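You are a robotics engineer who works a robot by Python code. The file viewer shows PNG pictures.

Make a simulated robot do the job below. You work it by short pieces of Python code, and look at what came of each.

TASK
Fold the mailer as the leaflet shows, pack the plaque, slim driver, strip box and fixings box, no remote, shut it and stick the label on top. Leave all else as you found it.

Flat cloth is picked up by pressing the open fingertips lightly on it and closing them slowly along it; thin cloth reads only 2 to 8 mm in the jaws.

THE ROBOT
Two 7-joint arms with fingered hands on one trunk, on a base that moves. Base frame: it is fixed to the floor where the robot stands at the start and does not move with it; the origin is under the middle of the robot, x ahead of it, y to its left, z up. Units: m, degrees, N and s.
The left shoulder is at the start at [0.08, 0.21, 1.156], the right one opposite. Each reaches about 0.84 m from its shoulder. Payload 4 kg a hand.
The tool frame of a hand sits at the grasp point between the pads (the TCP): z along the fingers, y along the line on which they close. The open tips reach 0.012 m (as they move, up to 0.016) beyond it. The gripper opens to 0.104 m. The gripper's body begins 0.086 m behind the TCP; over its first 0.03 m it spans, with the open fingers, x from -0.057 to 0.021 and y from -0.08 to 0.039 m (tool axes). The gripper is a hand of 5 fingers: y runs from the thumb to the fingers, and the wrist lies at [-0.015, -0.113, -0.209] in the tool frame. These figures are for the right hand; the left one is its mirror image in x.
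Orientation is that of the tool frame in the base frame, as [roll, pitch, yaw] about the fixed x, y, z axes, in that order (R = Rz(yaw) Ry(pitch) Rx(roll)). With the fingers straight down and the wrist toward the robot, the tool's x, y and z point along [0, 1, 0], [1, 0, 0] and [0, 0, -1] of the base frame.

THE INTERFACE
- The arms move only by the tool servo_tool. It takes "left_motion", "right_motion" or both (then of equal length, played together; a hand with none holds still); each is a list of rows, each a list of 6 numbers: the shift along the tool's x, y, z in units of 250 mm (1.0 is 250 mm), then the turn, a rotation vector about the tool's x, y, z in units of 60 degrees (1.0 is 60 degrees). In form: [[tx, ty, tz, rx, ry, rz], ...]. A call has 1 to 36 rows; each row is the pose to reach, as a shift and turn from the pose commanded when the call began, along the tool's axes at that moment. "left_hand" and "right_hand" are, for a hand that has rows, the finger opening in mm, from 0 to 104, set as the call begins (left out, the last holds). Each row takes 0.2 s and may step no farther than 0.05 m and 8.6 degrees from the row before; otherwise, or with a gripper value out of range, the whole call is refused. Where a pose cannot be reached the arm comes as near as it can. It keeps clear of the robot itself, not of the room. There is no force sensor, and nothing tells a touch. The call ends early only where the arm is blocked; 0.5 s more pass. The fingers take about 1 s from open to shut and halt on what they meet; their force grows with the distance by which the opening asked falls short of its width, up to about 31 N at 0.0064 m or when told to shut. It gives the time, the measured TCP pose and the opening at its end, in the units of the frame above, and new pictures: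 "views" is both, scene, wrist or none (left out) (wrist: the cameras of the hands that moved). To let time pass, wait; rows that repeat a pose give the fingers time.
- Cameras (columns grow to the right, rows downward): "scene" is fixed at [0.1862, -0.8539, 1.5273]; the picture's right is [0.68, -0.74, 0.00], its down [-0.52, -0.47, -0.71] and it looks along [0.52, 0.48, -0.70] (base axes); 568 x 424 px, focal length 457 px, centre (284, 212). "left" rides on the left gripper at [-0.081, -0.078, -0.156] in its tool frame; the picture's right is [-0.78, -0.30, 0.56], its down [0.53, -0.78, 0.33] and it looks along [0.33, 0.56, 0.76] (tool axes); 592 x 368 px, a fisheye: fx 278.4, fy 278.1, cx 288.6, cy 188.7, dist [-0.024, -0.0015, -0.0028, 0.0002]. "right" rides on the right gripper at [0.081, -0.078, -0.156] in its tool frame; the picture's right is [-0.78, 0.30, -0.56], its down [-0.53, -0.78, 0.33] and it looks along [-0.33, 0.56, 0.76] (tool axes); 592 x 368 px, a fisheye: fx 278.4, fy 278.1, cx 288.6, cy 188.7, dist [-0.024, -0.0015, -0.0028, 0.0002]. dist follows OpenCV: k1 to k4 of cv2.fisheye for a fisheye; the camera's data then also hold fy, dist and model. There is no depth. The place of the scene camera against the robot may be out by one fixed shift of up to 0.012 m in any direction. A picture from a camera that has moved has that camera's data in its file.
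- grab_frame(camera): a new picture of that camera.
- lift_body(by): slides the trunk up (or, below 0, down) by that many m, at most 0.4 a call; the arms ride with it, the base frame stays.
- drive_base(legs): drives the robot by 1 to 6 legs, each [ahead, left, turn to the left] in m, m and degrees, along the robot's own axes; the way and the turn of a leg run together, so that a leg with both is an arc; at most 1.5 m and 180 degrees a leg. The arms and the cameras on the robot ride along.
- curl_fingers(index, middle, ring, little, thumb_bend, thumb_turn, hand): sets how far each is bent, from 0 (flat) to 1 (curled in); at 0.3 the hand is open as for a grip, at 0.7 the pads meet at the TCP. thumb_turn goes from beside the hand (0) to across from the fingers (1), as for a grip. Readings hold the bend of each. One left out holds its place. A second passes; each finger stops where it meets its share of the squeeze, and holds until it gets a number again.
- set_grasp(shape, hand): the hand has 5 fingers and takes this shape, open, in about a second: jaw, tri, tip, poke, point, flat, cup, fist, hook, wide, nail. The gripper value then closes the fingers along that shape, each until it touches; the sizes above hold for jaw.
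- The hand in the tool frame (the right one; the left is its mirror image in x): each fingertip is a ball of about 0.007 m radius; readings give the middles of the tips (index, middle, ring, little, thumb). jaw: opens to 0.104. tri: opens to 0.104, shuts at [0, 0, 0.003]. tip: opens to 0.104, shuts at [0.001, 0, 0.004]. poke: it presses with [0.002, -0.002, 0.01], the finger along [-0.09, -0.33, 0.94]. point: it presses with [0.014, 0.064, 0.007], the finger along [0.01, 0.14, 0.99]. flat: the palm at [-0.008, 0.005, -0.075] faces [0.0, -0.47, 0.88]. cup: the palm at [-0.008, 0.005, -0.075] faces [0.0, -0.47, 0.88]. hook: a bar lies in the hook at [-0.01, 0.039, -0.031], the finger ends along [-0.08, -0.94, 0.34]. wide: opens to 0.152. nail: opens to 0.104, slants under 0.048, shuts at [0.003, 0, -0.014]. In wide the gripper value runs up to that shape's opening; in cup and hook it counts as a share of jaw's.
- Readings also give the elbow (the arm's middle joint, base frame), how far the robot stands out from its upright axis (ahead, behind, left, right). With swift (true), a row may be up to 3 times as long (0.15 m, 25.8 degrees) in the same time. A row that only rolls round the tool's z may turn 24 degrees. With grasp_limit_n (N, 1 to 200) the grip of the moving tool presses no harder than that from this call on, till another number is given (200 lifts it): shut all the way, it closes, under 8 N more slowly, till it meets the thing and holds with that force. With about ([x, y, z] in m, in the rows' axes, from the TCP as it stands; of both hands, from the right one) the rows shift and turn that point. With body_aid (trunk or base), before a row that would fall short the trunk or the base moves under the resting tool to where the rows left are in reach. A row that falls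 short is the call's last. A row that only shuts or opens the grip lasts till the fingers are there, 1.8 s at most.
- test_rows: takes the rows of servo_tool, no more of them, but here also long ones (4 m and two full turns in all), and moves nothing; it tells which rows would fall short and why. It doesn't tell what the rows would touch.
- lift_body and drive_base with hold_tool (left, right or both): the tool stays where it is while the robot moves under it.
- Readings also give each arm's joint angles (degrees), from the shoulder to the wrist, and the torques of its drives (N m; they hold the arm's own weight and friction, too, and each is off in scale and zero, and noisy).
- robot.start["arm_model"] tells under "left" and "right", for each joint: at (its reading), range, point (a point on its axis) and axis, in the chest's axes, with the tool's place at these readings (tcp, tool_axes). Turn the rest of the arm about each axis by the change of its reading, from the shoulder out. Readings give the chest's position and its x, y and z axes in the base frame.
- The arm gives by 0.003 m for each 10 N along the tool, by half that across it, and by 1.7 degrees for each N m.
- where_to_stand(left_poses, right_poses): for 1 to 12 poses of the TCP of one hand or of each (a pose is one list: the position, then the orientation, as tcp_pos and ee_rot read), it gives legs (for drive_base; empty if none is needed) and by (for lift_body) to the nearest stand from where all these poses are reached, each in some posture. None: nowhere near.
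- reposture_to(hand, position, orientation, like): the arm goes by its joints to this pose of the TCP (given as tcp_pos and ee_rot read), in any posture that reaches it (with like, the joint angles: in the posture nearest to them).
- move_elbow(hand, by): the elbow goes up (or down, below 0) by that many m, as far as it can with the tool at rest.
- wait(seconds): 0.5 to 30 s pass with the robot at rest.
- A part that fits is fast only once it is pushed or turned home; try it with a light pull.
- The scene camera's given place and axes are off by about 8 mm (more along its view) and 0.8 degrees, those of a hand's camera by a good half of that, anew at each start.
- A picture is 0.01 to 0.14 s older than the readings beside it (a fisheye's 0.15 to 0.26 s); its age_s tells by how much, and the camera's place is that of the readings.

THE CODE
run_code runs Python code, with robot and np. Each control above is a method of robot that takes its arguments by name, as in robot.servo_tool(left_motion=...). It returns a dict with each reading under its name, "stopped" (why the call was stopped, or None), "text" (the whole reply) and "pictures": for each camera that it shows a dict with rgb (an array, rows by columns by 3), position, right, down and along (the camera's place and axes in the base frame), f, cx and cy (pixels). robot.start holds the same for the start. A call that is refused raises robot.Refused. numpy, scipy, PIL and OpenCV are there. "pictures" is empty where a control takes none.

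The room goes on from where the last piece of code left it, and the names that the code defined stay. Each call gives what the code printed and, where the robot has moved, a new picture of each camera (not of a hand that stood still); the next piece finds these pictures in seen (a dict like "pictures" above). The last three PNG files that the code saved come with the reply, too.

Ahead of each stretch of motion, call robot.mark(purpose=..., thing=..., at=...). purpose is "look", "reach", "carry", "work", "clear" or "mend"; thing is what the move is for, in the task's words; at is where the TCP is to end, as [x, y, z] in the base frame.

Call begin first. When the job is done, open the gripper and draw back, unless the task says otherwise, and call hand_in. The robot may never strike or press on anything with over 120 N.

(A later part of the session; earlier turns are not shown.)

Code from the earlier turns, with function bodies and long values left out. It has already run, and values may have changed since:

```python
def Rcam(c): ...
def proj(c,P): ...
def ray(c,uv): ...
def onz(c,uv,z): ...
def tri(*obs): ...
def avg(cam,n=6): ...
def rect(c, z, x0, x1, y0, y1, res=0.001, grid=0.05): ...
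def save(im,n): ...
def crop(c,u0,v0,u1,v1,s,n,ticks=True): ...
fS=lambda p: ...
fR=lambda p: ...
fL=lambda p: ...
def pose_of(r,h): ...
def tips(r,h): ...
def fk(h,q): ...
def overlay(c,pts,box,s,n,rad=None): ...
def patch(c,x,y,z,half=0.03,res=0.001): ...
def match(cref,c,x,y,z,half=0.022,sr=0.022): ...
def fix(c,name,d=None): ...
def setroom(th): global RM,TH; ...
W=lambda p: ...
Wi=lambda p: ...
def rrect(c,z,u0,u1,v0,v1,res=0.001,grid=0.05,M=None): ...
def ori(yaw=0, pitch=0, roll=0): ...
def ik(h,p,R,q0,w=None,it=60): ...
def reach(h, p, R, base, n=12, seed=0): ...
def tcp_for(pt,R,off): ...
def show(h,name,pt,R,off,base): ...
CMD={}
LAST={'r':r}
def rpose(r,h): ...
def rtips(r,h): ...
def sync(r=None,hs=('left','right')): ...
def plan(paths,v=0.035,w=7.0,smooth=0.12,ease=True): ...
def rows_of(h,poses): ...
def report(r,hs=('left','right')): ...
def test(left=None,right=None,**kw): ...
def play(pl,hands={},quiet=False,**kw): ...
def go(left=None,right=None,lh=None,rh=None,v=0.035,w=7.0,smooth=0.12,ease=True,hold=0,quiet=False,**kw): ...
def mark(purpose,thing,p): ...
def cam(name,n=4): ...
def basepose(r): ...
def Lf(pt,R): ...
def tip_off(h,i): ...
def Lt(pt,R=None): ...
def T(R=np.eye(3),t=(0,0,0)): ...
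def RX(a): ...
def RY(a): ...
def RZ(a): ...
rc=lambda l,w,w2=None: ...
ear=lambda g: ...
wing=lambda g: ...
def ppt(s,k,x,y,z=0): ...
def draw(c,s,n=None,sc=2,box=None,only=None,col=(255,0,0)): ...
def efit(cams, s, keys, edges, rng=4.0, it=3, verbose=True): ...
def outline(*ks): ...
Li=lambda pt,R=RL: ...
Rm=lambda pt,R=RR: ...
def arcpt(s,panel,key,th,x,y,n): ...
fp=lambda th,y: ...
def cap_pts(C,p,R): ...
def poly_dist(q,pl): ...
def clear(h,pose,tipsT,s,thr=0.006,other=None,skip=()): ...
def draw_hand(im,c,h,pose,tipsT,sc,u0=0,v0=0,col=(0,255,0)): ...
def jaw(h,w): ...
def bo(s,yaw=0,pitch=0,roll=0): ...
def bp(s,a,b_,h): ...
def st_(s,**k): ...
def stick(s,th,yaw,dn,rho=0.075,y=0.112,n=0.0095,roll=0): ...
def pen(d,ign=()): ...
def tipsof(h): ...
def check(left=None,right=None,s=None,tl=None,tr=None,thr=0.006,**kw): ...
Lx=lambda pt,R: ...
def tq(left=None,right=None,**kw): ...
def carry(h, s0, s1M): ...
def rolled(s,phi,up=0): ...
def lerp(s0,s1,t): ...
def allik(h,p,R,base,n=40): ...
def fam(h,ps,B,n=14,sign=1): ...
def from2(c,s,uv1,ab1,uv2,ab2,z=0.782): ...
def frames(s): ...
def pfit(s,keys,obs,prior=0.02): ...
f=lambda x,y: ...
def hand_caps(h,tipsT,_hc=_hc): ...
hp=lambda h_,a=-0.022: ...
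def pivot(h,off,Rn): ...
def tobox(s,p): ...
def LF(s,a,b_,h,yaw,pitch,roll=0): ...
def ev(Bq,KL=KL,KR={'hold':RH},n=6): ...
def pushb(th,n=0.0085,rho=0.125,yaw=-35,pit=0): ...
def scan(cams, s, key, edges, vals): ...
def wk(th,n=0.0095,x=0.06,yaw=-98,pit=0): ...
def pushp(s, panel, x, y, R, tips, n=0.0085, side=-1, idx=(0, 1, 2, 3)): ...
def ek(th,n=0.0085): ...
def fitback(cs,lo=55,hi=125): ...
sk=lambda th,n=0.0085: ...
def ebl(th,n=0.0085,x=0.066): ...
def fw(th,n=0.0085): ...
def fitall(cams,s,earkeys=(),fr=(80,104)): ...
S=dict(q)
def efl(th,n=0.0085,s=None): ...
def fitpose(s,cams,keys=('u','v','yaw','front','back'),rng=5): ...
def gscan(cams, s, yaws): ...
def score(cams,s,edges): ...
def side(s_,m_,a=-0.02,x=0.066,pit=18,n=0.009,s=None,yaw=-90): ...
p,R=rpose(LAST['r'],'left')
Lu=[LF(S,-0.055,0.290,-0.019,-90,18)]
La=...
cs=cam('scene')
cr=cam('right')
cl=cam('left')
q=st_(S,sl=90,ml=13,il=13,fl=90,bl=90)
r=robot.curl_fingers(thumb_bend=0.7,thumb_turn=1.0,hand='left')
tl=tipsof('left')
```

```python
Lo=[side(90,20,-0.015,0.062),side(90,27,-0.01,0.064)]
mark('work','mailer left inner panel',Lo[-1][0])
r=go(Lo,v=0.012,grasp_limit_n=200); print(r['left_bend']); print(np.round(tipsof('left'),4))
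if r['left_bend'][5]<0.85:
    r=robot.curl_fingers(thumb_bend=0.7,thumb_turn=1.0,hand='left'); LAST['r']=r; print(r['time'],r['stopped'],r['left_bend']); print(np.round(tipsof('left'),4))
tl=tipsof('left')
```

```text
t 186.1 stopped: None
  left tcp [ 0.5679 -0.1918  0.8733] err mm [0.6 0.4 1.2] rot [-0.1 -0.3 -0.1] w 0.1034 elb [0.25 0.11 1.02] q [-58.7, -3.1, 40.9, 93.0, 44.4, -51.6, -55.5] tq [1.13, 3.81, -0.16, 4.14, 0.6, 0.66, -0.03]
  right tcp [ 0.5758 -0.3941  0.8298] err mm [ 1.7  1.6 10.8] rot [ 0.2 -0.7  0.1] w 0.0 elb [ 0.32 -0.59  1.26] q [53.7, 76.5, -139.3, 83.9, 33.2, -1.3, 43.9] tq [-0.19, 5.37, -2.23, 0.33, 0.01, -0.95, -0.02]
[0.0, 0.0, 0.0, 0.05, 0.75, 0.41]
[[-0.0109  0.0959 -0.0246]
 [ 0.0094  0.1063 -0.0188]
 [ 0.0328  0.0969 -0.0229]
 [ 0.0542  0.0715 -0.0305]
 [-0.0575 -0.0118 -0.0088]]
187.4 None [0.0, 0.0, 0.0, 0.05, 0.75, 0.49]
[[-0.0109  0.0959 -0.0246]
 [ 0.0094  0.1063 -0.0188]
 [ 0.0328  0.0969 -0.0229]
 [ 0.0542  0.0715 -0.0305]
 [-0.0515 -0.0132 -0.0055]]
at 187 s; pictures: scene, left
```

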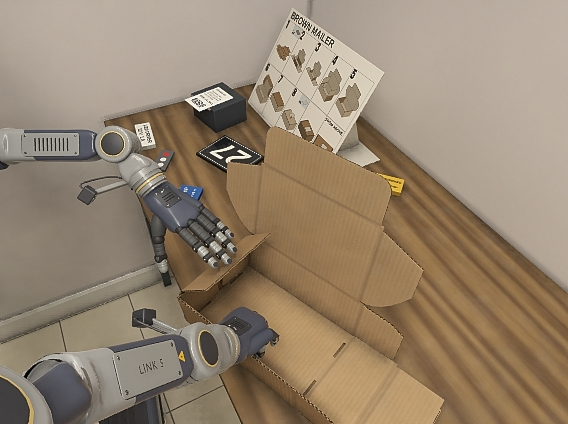

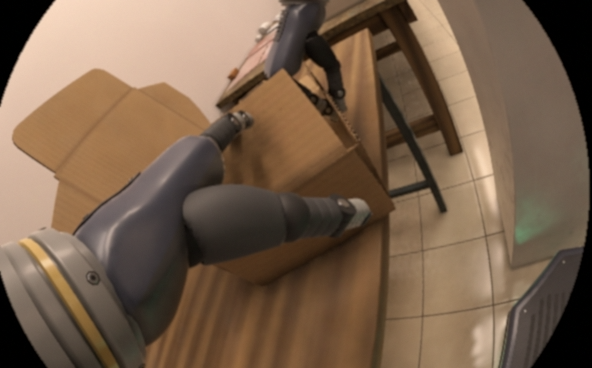

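```python
J=np.array(jaw('left',104)); print(J)
p,R=CMD['left']; d=bp(S,0,-0.008,0.015)-bp(S,0,0,0)
P1=(p+d,R); print('flat tip',tobox(S,P1[0]+R@tl[1]).round(4),'jaw tip',tobox(S,P1[0]+R@J[1]).round(4),'thumb',tobox(S,P1[0]+R@J[4]).round(4))
def sj(tot,pit,x=0.064,a=0.0,n=0.009,tips=J,s=None):
    m_=min(90,tot*0.6); s2=st_(s or S,sl=90,ml=m_,il=tot-m_,fl=90,bl=90); R=bo(s2,-90,pit); return (tcp_for(ppt(s2,'il',x,-a,-n),R,tips[1]),R),s2
for tot,pit,x in ((62,20,0.05),(80,18,0.064),(100,12,0.066),(115,6,0.066),(130,0,0.066)):
    P,s2=sj(tot,pit,x); print(tot,tobox(S,P[0]).round(3),tobox(S,P[0]+P[1]@J[4]).round(3),clear('left',P,J,s2,0.012,other=('right',rpose(LAST['r'],'right'),tipsof('right'))))
Lj=[sj(*t)[0] for t in ((62,20,0.05),(80,18,0.064),(100,12,0.066),(115,6,0.066),(130,0,0.066))]
print(tq([P1]+Lj+[(bp(S,-0.011,0.129,0.032),bo(S,-90,0))])[1])
```

```text
[[-0.006   0.059   0.0035]
 [ 0.011   0.059   0.004 ]
 [ 0.028   0.06    0.    ]
 [ 0.042   0.06   -0.014 ]
 [ 0.     -0.06    0.002 ]]
flat tip [-0.0123  0.0739  0.1559] jaw tip [-0.0107  0.1118  0.1195] thumb [-0.0217  0.2256  0.0847]
62 [-0.011  0.145  0.11 ] [-0.011  0.201  0.088] {'t0-il': 0, 't1-il': 0, 't2-il': 3}
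80 [-0.011  0.123  0.1  ] [-0.011  0.18   0.079] {'t0-il': 0, 't1-il': 0, 't2-il': 4}
100 [-0.011  0.118  0.082] [-0.011  0.177  0.068] {'t0-il': 0, 't1-il': -1, 't2-il': 4}
115 [-0.011  0.121  0.07 ] [-0.011  0.181  0.062] {'t0-il': 0, 't1-il': -1, 't2-il': 3}
130 [-0.011  0.128  0.059] [-0.011  0.188  0.057] {'t0-il': 0, 't1-il': -1, 't2-il': 3}
every row is in reach
at 187 s; pictures: scene
```

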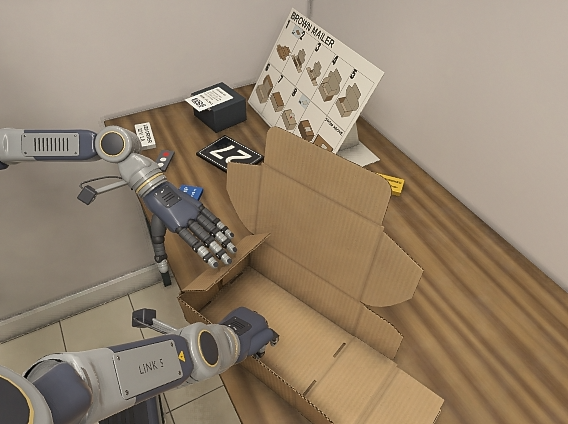

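```python
P1=(p+bp(S,0,-0.003,0.013)-bp(S,0,0,0),R)
mark('work','mailer left inner panel',Lj[-1][0])
r=go([P1],v=0.02,quiet=True)
r=robot.set_grasp(shape='jaw',hand='left'); LAST['r']=r; print(r['time'],r['left_bend'],np.round(tipsof('left'),4))
cs=cam('scene',2); cl=cam('left',2); cr=cam('right',2)
q=st_(S,sl=90,ml=27,il=27,fl=90,bl=90)
draw(cs,q,'a.png',3,box=(110,140,400,380)); draw(cl,q,'b.png',2); draw(cr,q,'c.png',2)
```

```text
189.0 [0.29, 0.27, 0.27, 0.27, 0.33, 0.98] [[-0.0067  0.0609  0.0004]
 [ 0.0108  0.0648  0.0019]
 [ 0.0275  0.0644 -0.0018]
 [ 0.045   0.0587 -0.0199]
 [-0.0023 -0.0585  0.0022]]
at 189 s; pictures: scene, left, a.png, b.png, c.png
```

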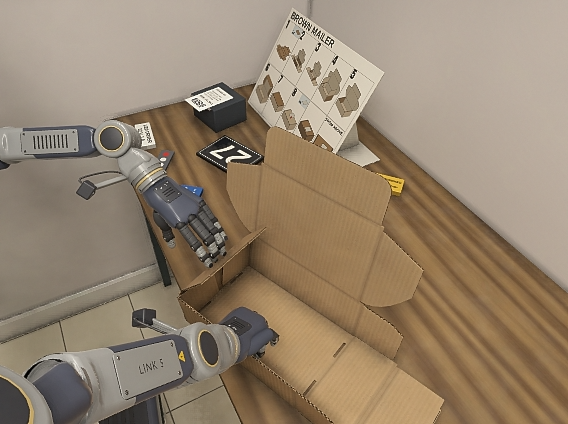

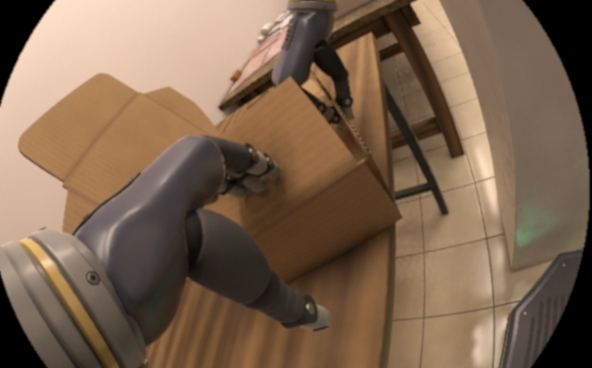

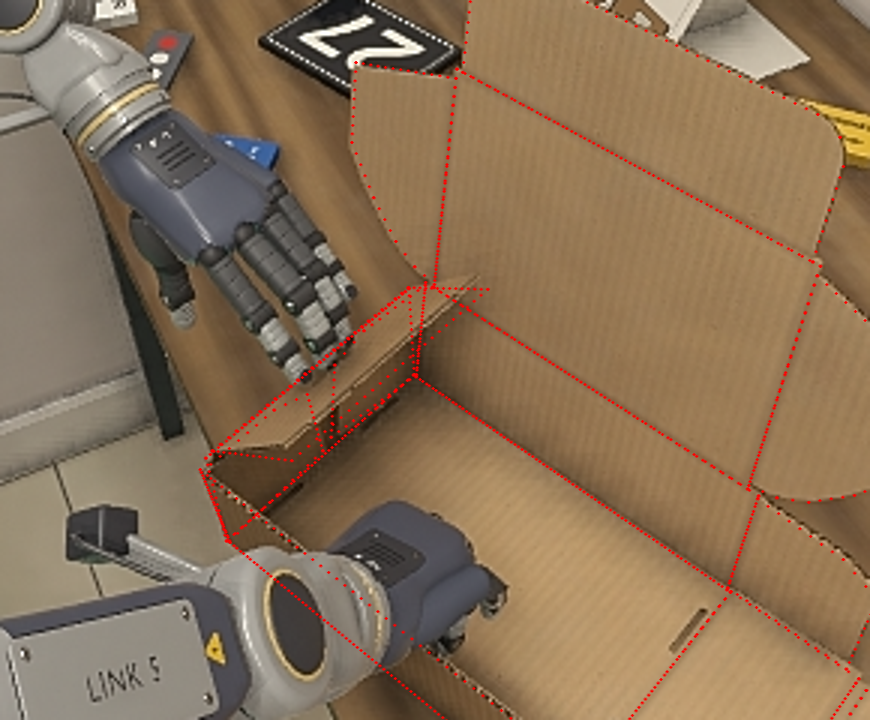

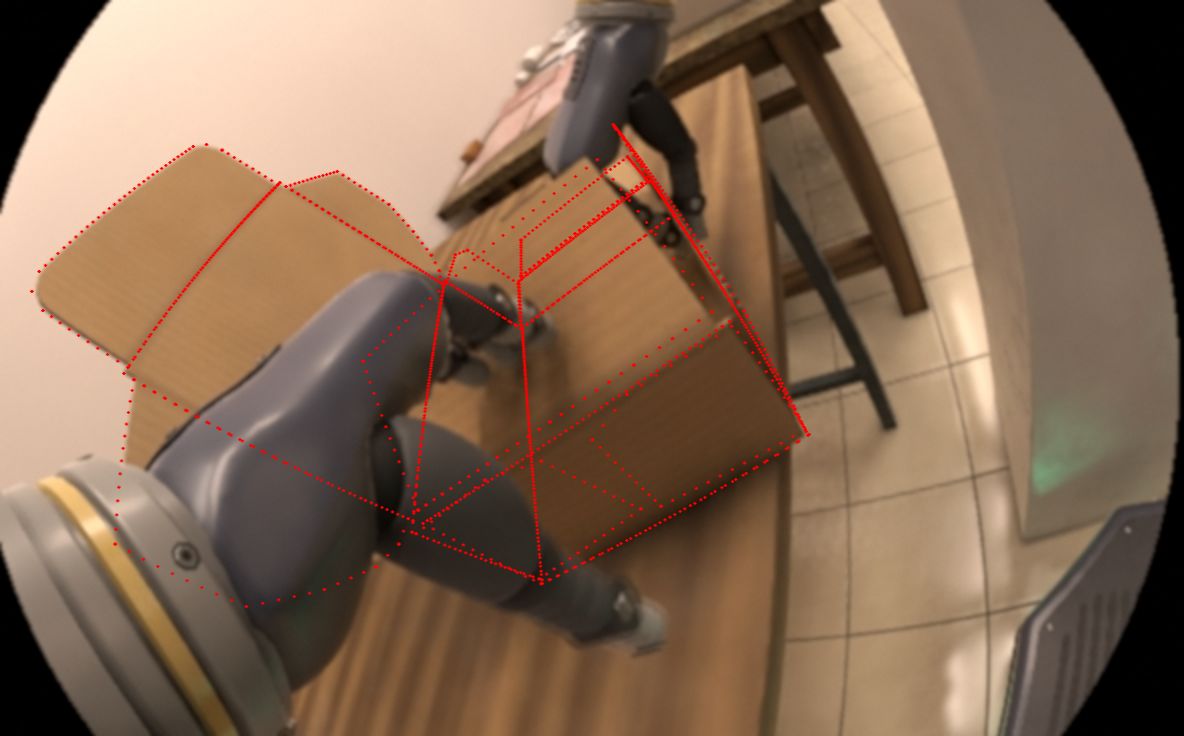

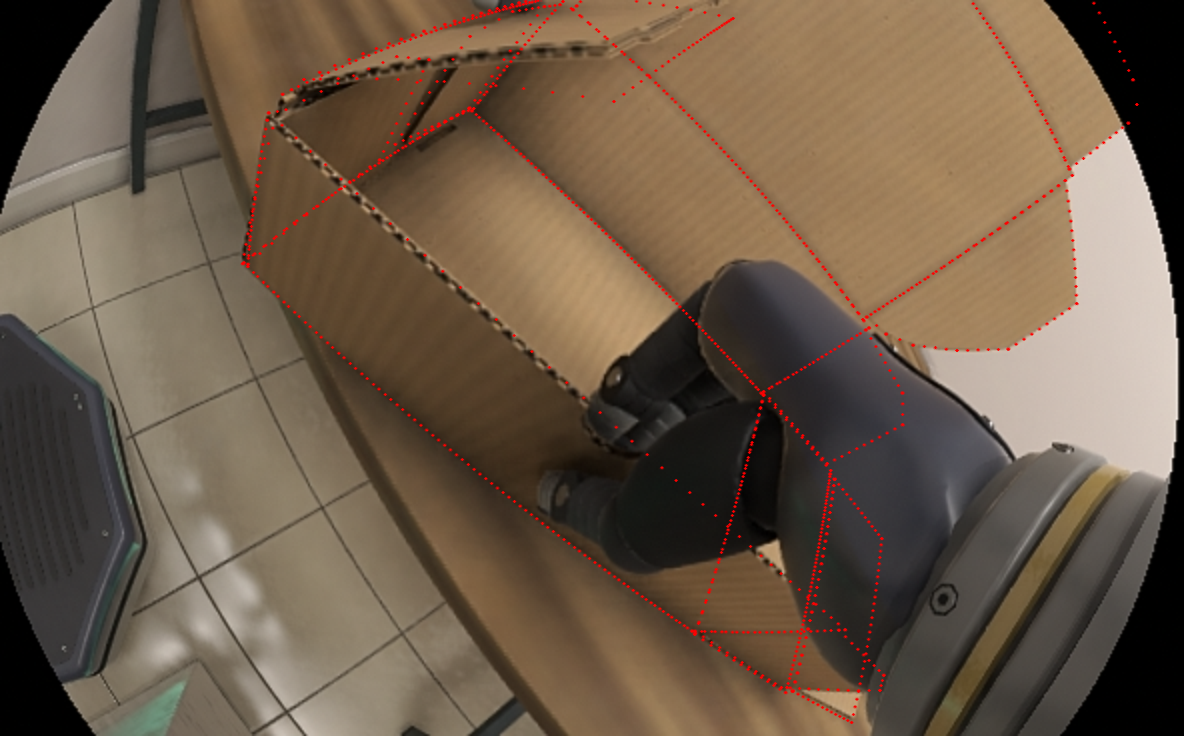

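```python
r=go(Lj,v=0.015)
print(np.round(tipsof('left'),4))
cs=cam('scene'); cl=cam('left'); cr=cam('right')
q=sj(130,0)[1]
draw(cs,q,'a.png',3,box=(110,140,400,380)); draw(cl,q,'b.png',2); draw(cr,q,'c.png',2)
```

```text
t 193.4 stopped: None
  left tcp [ 0.5957 -0.2354  0.8433] err mm [ 0.  -2.   1.9] rot [-0.1  0.1 -0.2] w 0.0968 elb [0.3  0.01 1.02] q [-56.0, 19.2, 40.6, 77.0, 13.9, -64.7, -46.9] tq [0.16, 5.63, -1.28, 3.42, 0.17, 0.18, -0.05]
  right tcp [ 0.576  -0.3941  0.8297] err mm [ 1.8  1.6 10.7] rot [ 0.2 -0.7  0.1] w 0.0 elb [ 0.32 -0.59  1.26] q [53.8, 76.7, -139.2, 84.2, 33.2, -1.4, 43.9] tq [0.18, 5.43, -2.29, 0.09, -0.05, -1.13, -0.05]
[[-0.0058  0.0588  0.0031]
 [ 0.0106  0.0599  0.0038]
 [ 0.0285  0.06    0.0013]
 [ 0.0434  0.0569 -0.0192]
 [ 0.0007 -0.0606  0.0016]]
at 194 s; pictures: scene, left, a.png, b.png, c.png
```

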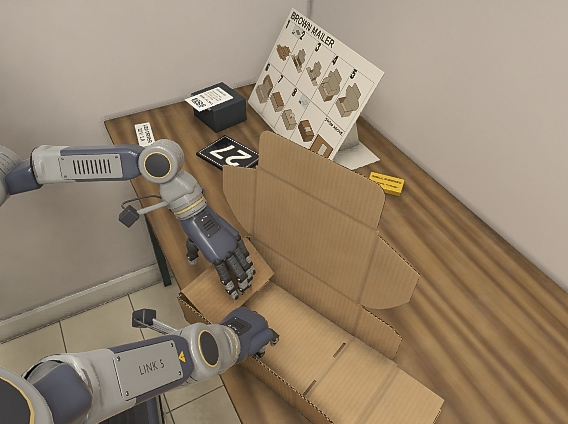

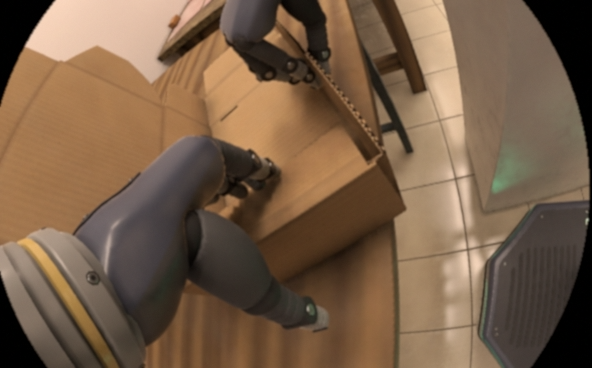

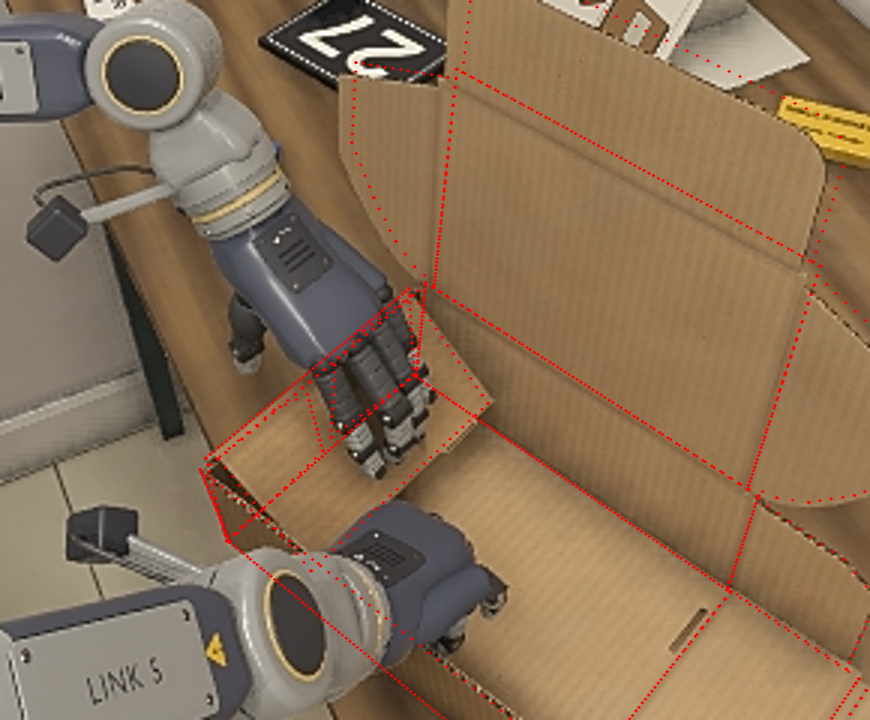

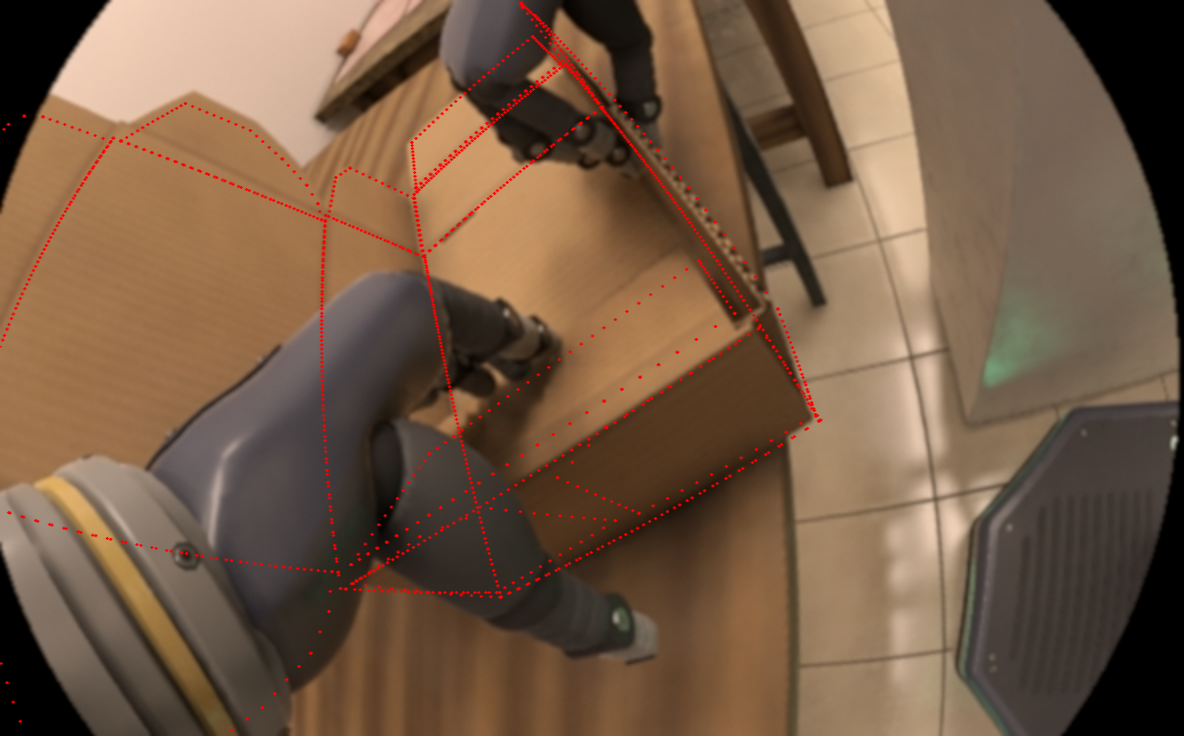

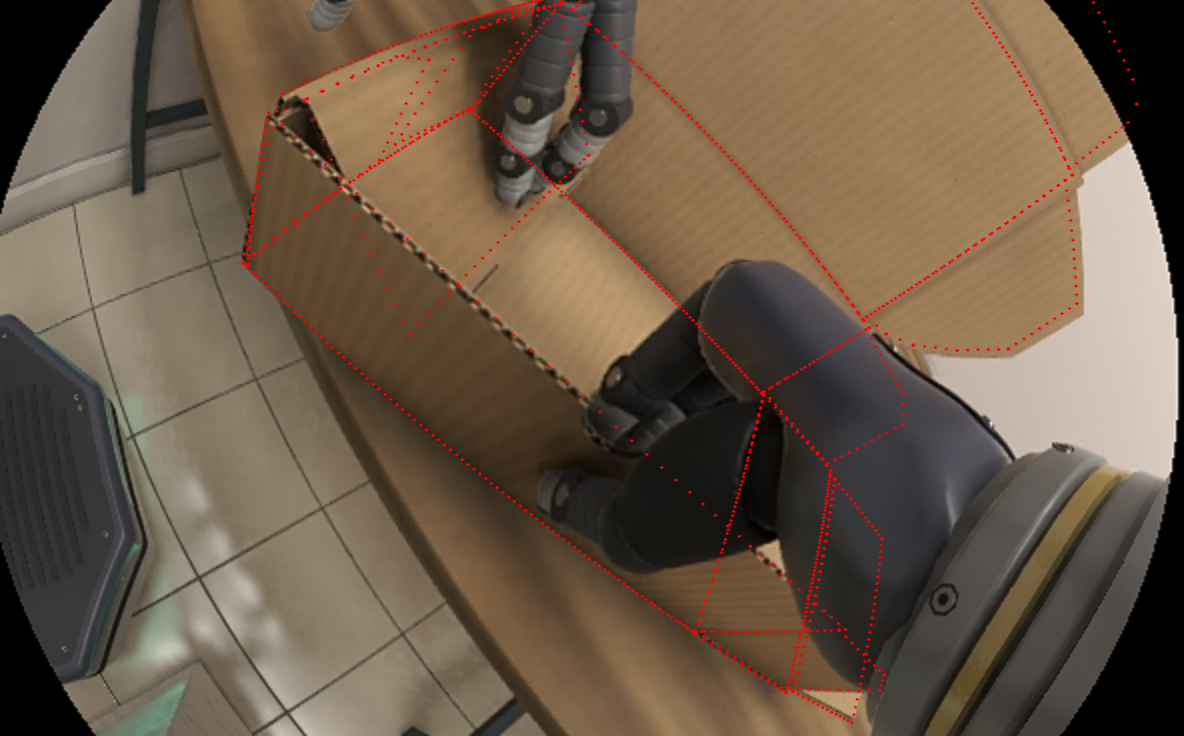

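```python
Pq=(bp(S,-0.011,0.1295,0.031),bo(S,-90,0))
mark('work','mailer left inner panel',Pq[0])
r=go([Pq],lh=0,v=0.009,ease=False,hold=3)
print(r['left_bend'],np.round(tipsof('left'),4))
pL,RL=rpose(r,'left'); print([tobox(S,pL+RL@t).round(4) for t in tipsof('left')])
cs=cam('scene'); cl=cam('left'); cr=cam('right')
q=st_(S,sl=90,ml=90,il=90,fl=90,bl=90,back=84)
crop(cs,160,200,300,350,6,'a.png'); draw(cl,q,'b.png',2); crop(cr,100,0,340,160,5,'c.png')
```

```text
t 195.9 stopped: None
  left tcp [ 0.5954 -0.2336  0.8148] err mm [ 0.2 -1.3  1.8] rot [-0.  -0.  -0.2] w 0.0726 elb [0.3  0.01 1.02] q [-55.2, 18.5, 40.4, 72.2, 15.4, -59.9, -49.3] tq [0.47, 5.48, -0.97, 3.75, 0.26, 0.3, 0.0]
  right tcp [ 0.5762 -0.3939  0.8297] err mm [ 2.1  1.8 10.7] rot [ 0.2 -0.7  0.1] w 0.0 elb [ 0.32 -0.59  1.26] q [53.8, 76.7, -139.2, 84.2, 33.2, -1.4, 43.9] tq [0.33, 5.78, -2.52, 0.12, 0.0, -1.19, -0.01]
[0.31, 0.31, 0.34, 0.45, 0.5, 1.0] [[-0.0059  0.0559  0.0042]
 [ 0.0104  0.0585  0.0037]
 [ 0.0277  0.0541 -0.0005]
 [ 0.0434  0.0424 -0.0121]
 [ 0.0005 -0.0276  0.0032]]
[array([-0.0174,  0.0724,  0.0286]), array([-0.0012,  0.0697,  0.0291]), array([0.0162, 0.074 , 0.0333]), array([0.0319, 0.0857, 0.0449]), array([-0.0107,  0.1558,  0.0296])]
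at 196 s; pictures: scene, left, a.png, b.png, c.png
```

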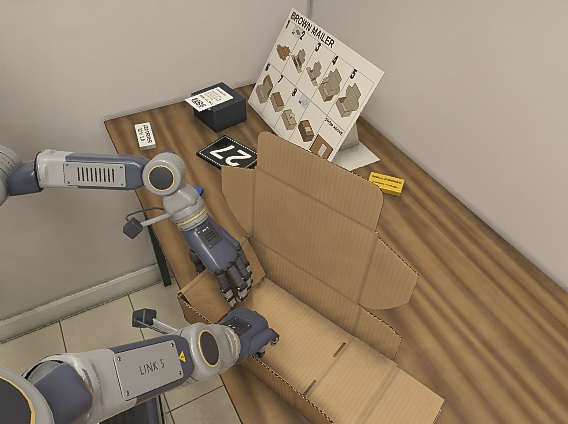

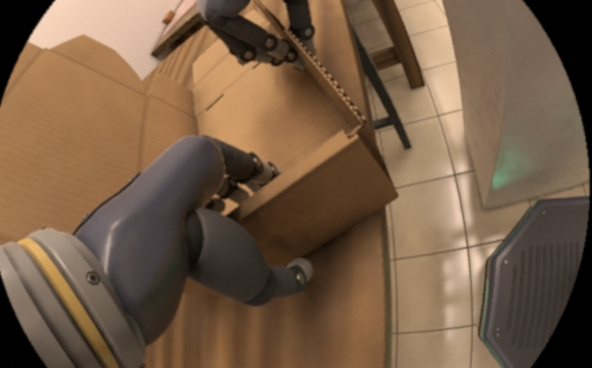

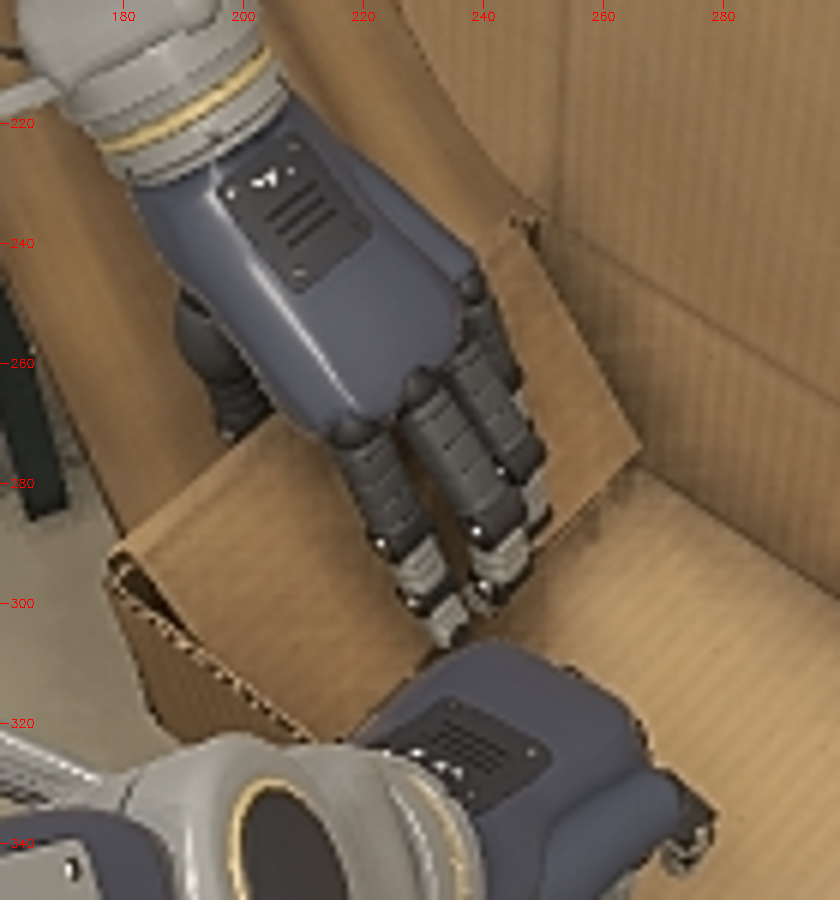

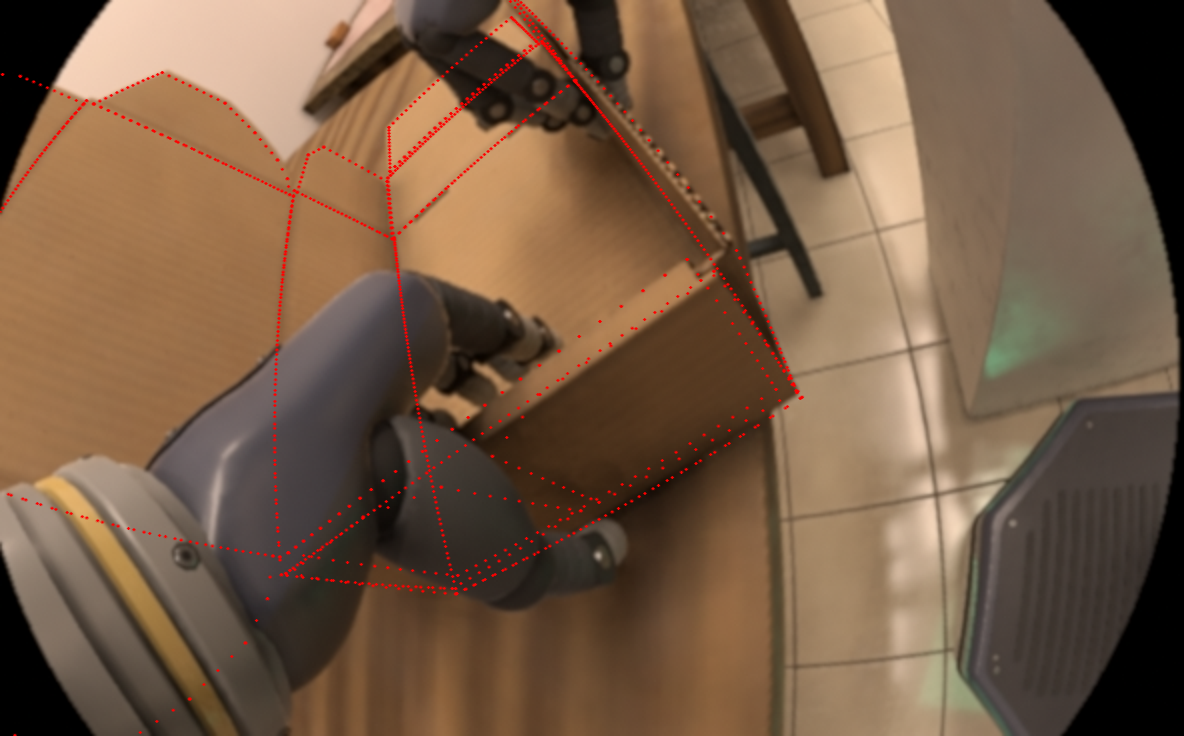

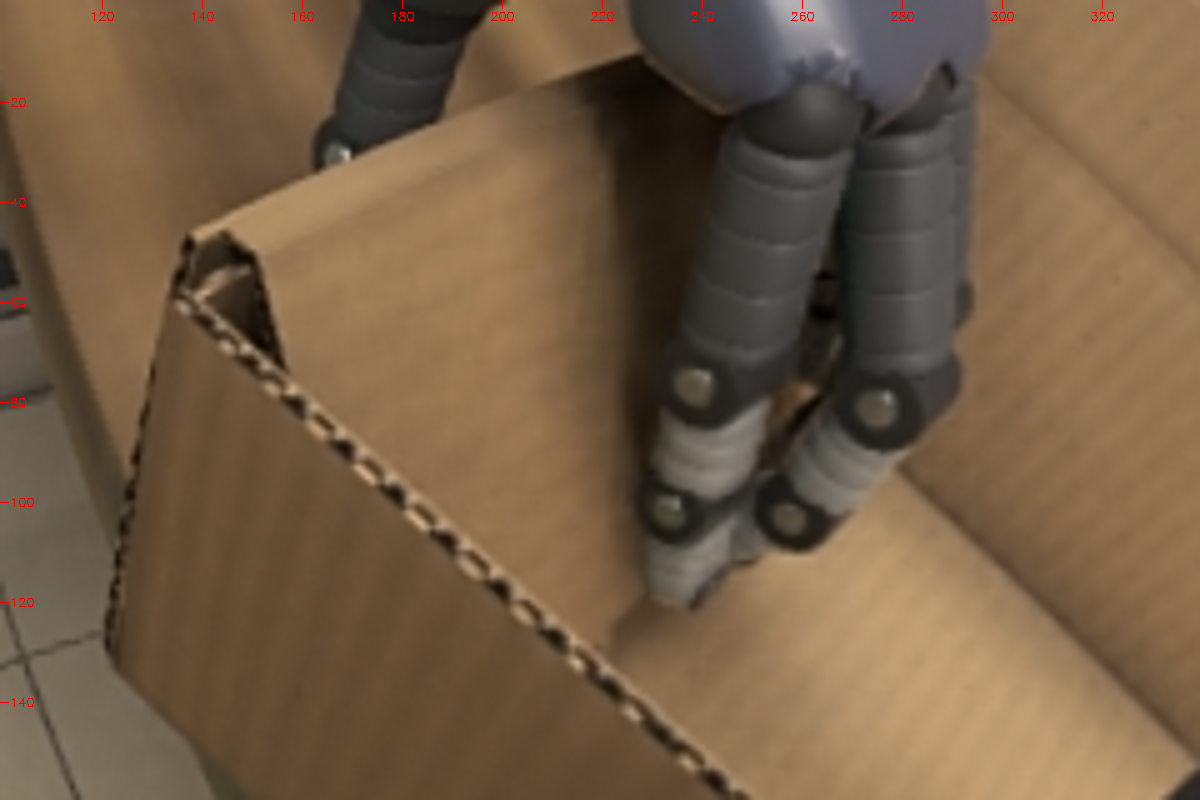

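```python
Pq=(bp(S,-0.011,0.127,0.034),bo(S,-90,0))
r=go([Pq],lh=0,hold=5)
print(r['left_bend'],np.round(tipsof('left'),4))
pL,RL=rpose(r,'left'); print([tobox(S,pL+RL@t).round(4) for t in tipsof('left')])
cs=cam('scene'); cl=cam('left'); cr=cam('right')
crop(cs,160,200,300,350,6,'a.png'); draw(cl,q,'b.png',2); crop(cr,100,0,340,160,5,'c.png')
```

```text
t 200.3 stopped: None
  left tcp [ 0.5972 -0.2347  0.8172] err mm [ 1.  -0.1  1.2] rot [-0.   0.1 -0. ] w 0.0686 elb [0.3  0.01 1.02] q [-55.2, 18.9, 40.3, 72.3, 15.0, -60.3, -48.9] tq [1.04, 5.76, -1.04, 4.22, 0.42, 0.23, -0.1]
  right tcp [ 0.5761 -0.394   0.8297] err mm [ 2.   1.7 10.7] rot [ 0.2 -0.7  0.1] w 0.0 elb [ 0.32 -0.59  1.26] q [53.8, 76.7, -139.2, 84.2, 33.2, -1.4, 43.9] tq [0.29, 5.94, -2.46, -0.01, -0.04, -1.25, -0.05]
[0.35, 0.35, 0.35, 0.38, 0.58, 1.0] [[-0.0043  0.0494  0.0061]
 [ 0.011   0.0532  0.0034]
 [ 0.0277  0.0532  0.0012]
 [ 0.0424  0.05   -0.0147]
 [-0.0007 -0.021   0.0019]]
[array([-0.0144,  0.0772,  0.0291]), array([0.0009, 0.0734, 0.0318]), array([0.0176, 0.0734, 0.034 ]), array([0.0323, 0.0766, 0.0498]), array([-0.0108,  0.1476,  0.0333])]
at 201 s; pictures: scene, a.png, b.png, c.png
```

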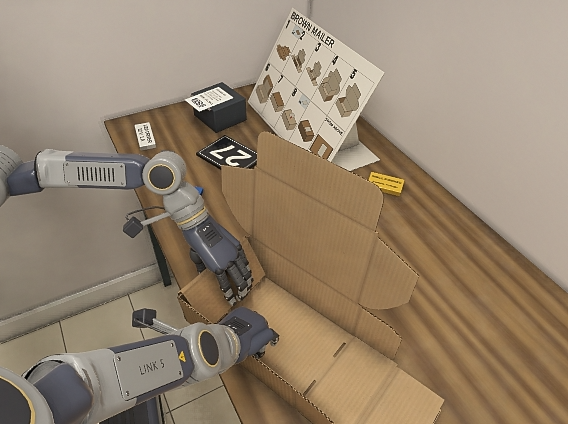

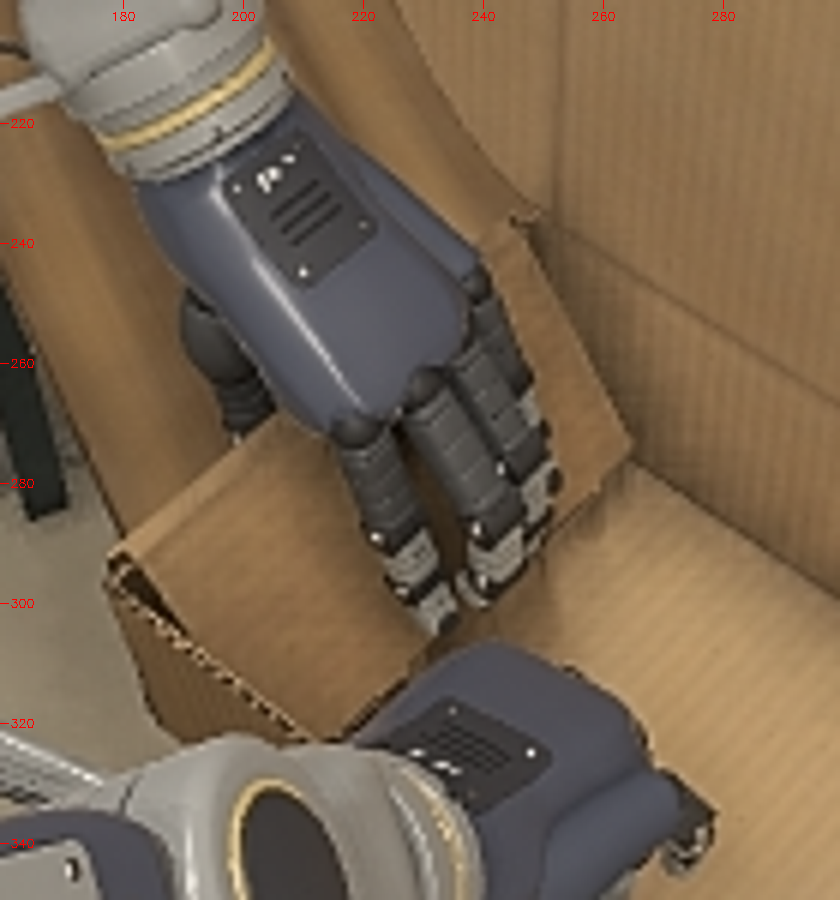

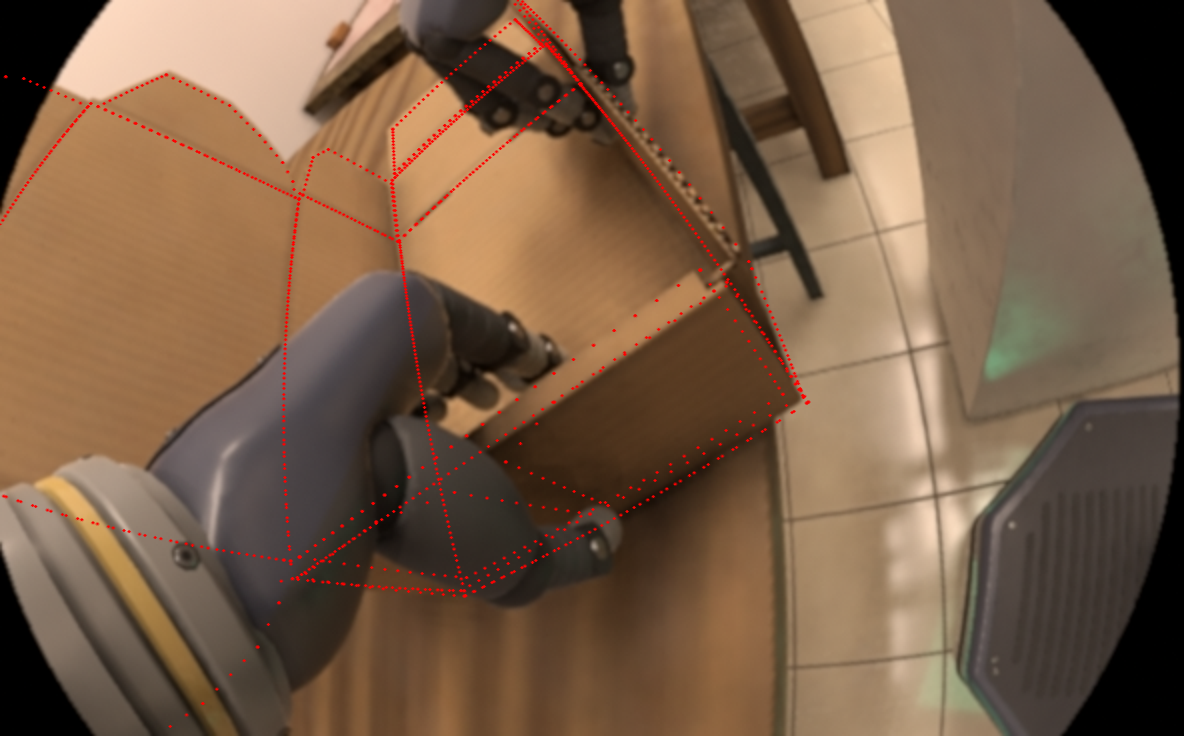

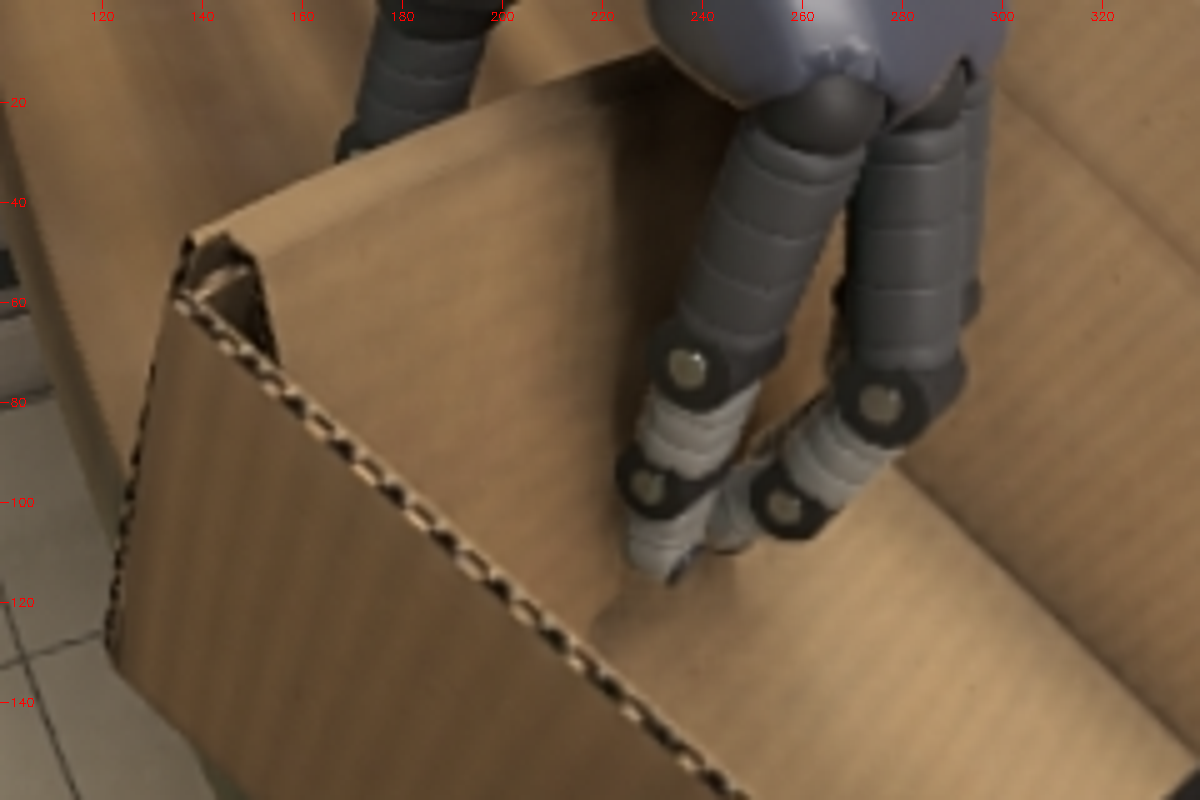

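```python
Pq=(bp(S,-0.011,0.123,0.034),bo(S,-90,0))
r=go([Pq],quiet=True); print(r['time'],r['left_bend'])
r=robot.curl_fingers(index=0.85,middle=0.85,ring=0.85,little=0.85,hand='left'); LAST['r']=r; report(r)
print(r['left_bend'],np.round(tipsof('left'),4))
pL,RL=rpose(r,'left'); print([tobox(S,pL+RL@t).round(4) for t in tipsof('left')])
cs=cam('scene'); cl=cam('left'); cr=cam('right')
crop(cs,160,200,300,350,6,'a.png'); draw(cl,q,'b.png',2); crop(cr,100,0,340,160,5,'c.png')
```

```text
203.5 [0.35, 0.35, 0.35, 0.38, 0.58, 1.0]
t 204.8 stopped: None
  left tcp [ 0.5984 -0.2418  0.8176] err mm [ 0.7 -3.5  1.6] rot [-0.1  0.2 -0.5] w 0.0612 elb [0.3  0.01 1.02] q [-54.9, 19.8, 40.0, 71.3, 14.8, -60.3, -49.3] tq [3.73, 4.51, -0.16, 3.92, -0.78, -0.19, -0.05]
  right tcp [ 0.5766 -0.3907  0.8289] err mm [2.5 5.  9.9] rot [ 0.5 -0.8  0.5] w 0.0 elb [ 0.32 -0.59  1.26] q [53.8, 76.5, -139.2, 84.4, 33.1, -1.4, 43.8] tq [1.72, 7.71, -2.04, -2.28, -0.2, -2.07, -0.15]
[0.34, 0.72, 0.72, 0.72, 0.56, 1.0] [[-0.0062  0.0507  0.0043]
 [ 0.0105  0.0094 -0.0043]
 [ 0.0265  0.0071 -0.0056]
 [ 0.0391  0.0034 -0.0138]
 [-0.0021 -0.0264  0.0023]]
[array([-0.0184,  0.0689,  0.0313]), array([-0.0012,  0.1101,  0.0399]), array([0.0148, 0.1122, 0.0411]), array([0.0274, 0.1158, 0.0493]), array([-0.0135,  0.146 ,  0.0333])]
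at 205 s; pictures: scene, right, left, a.png, b.png, c.png
```

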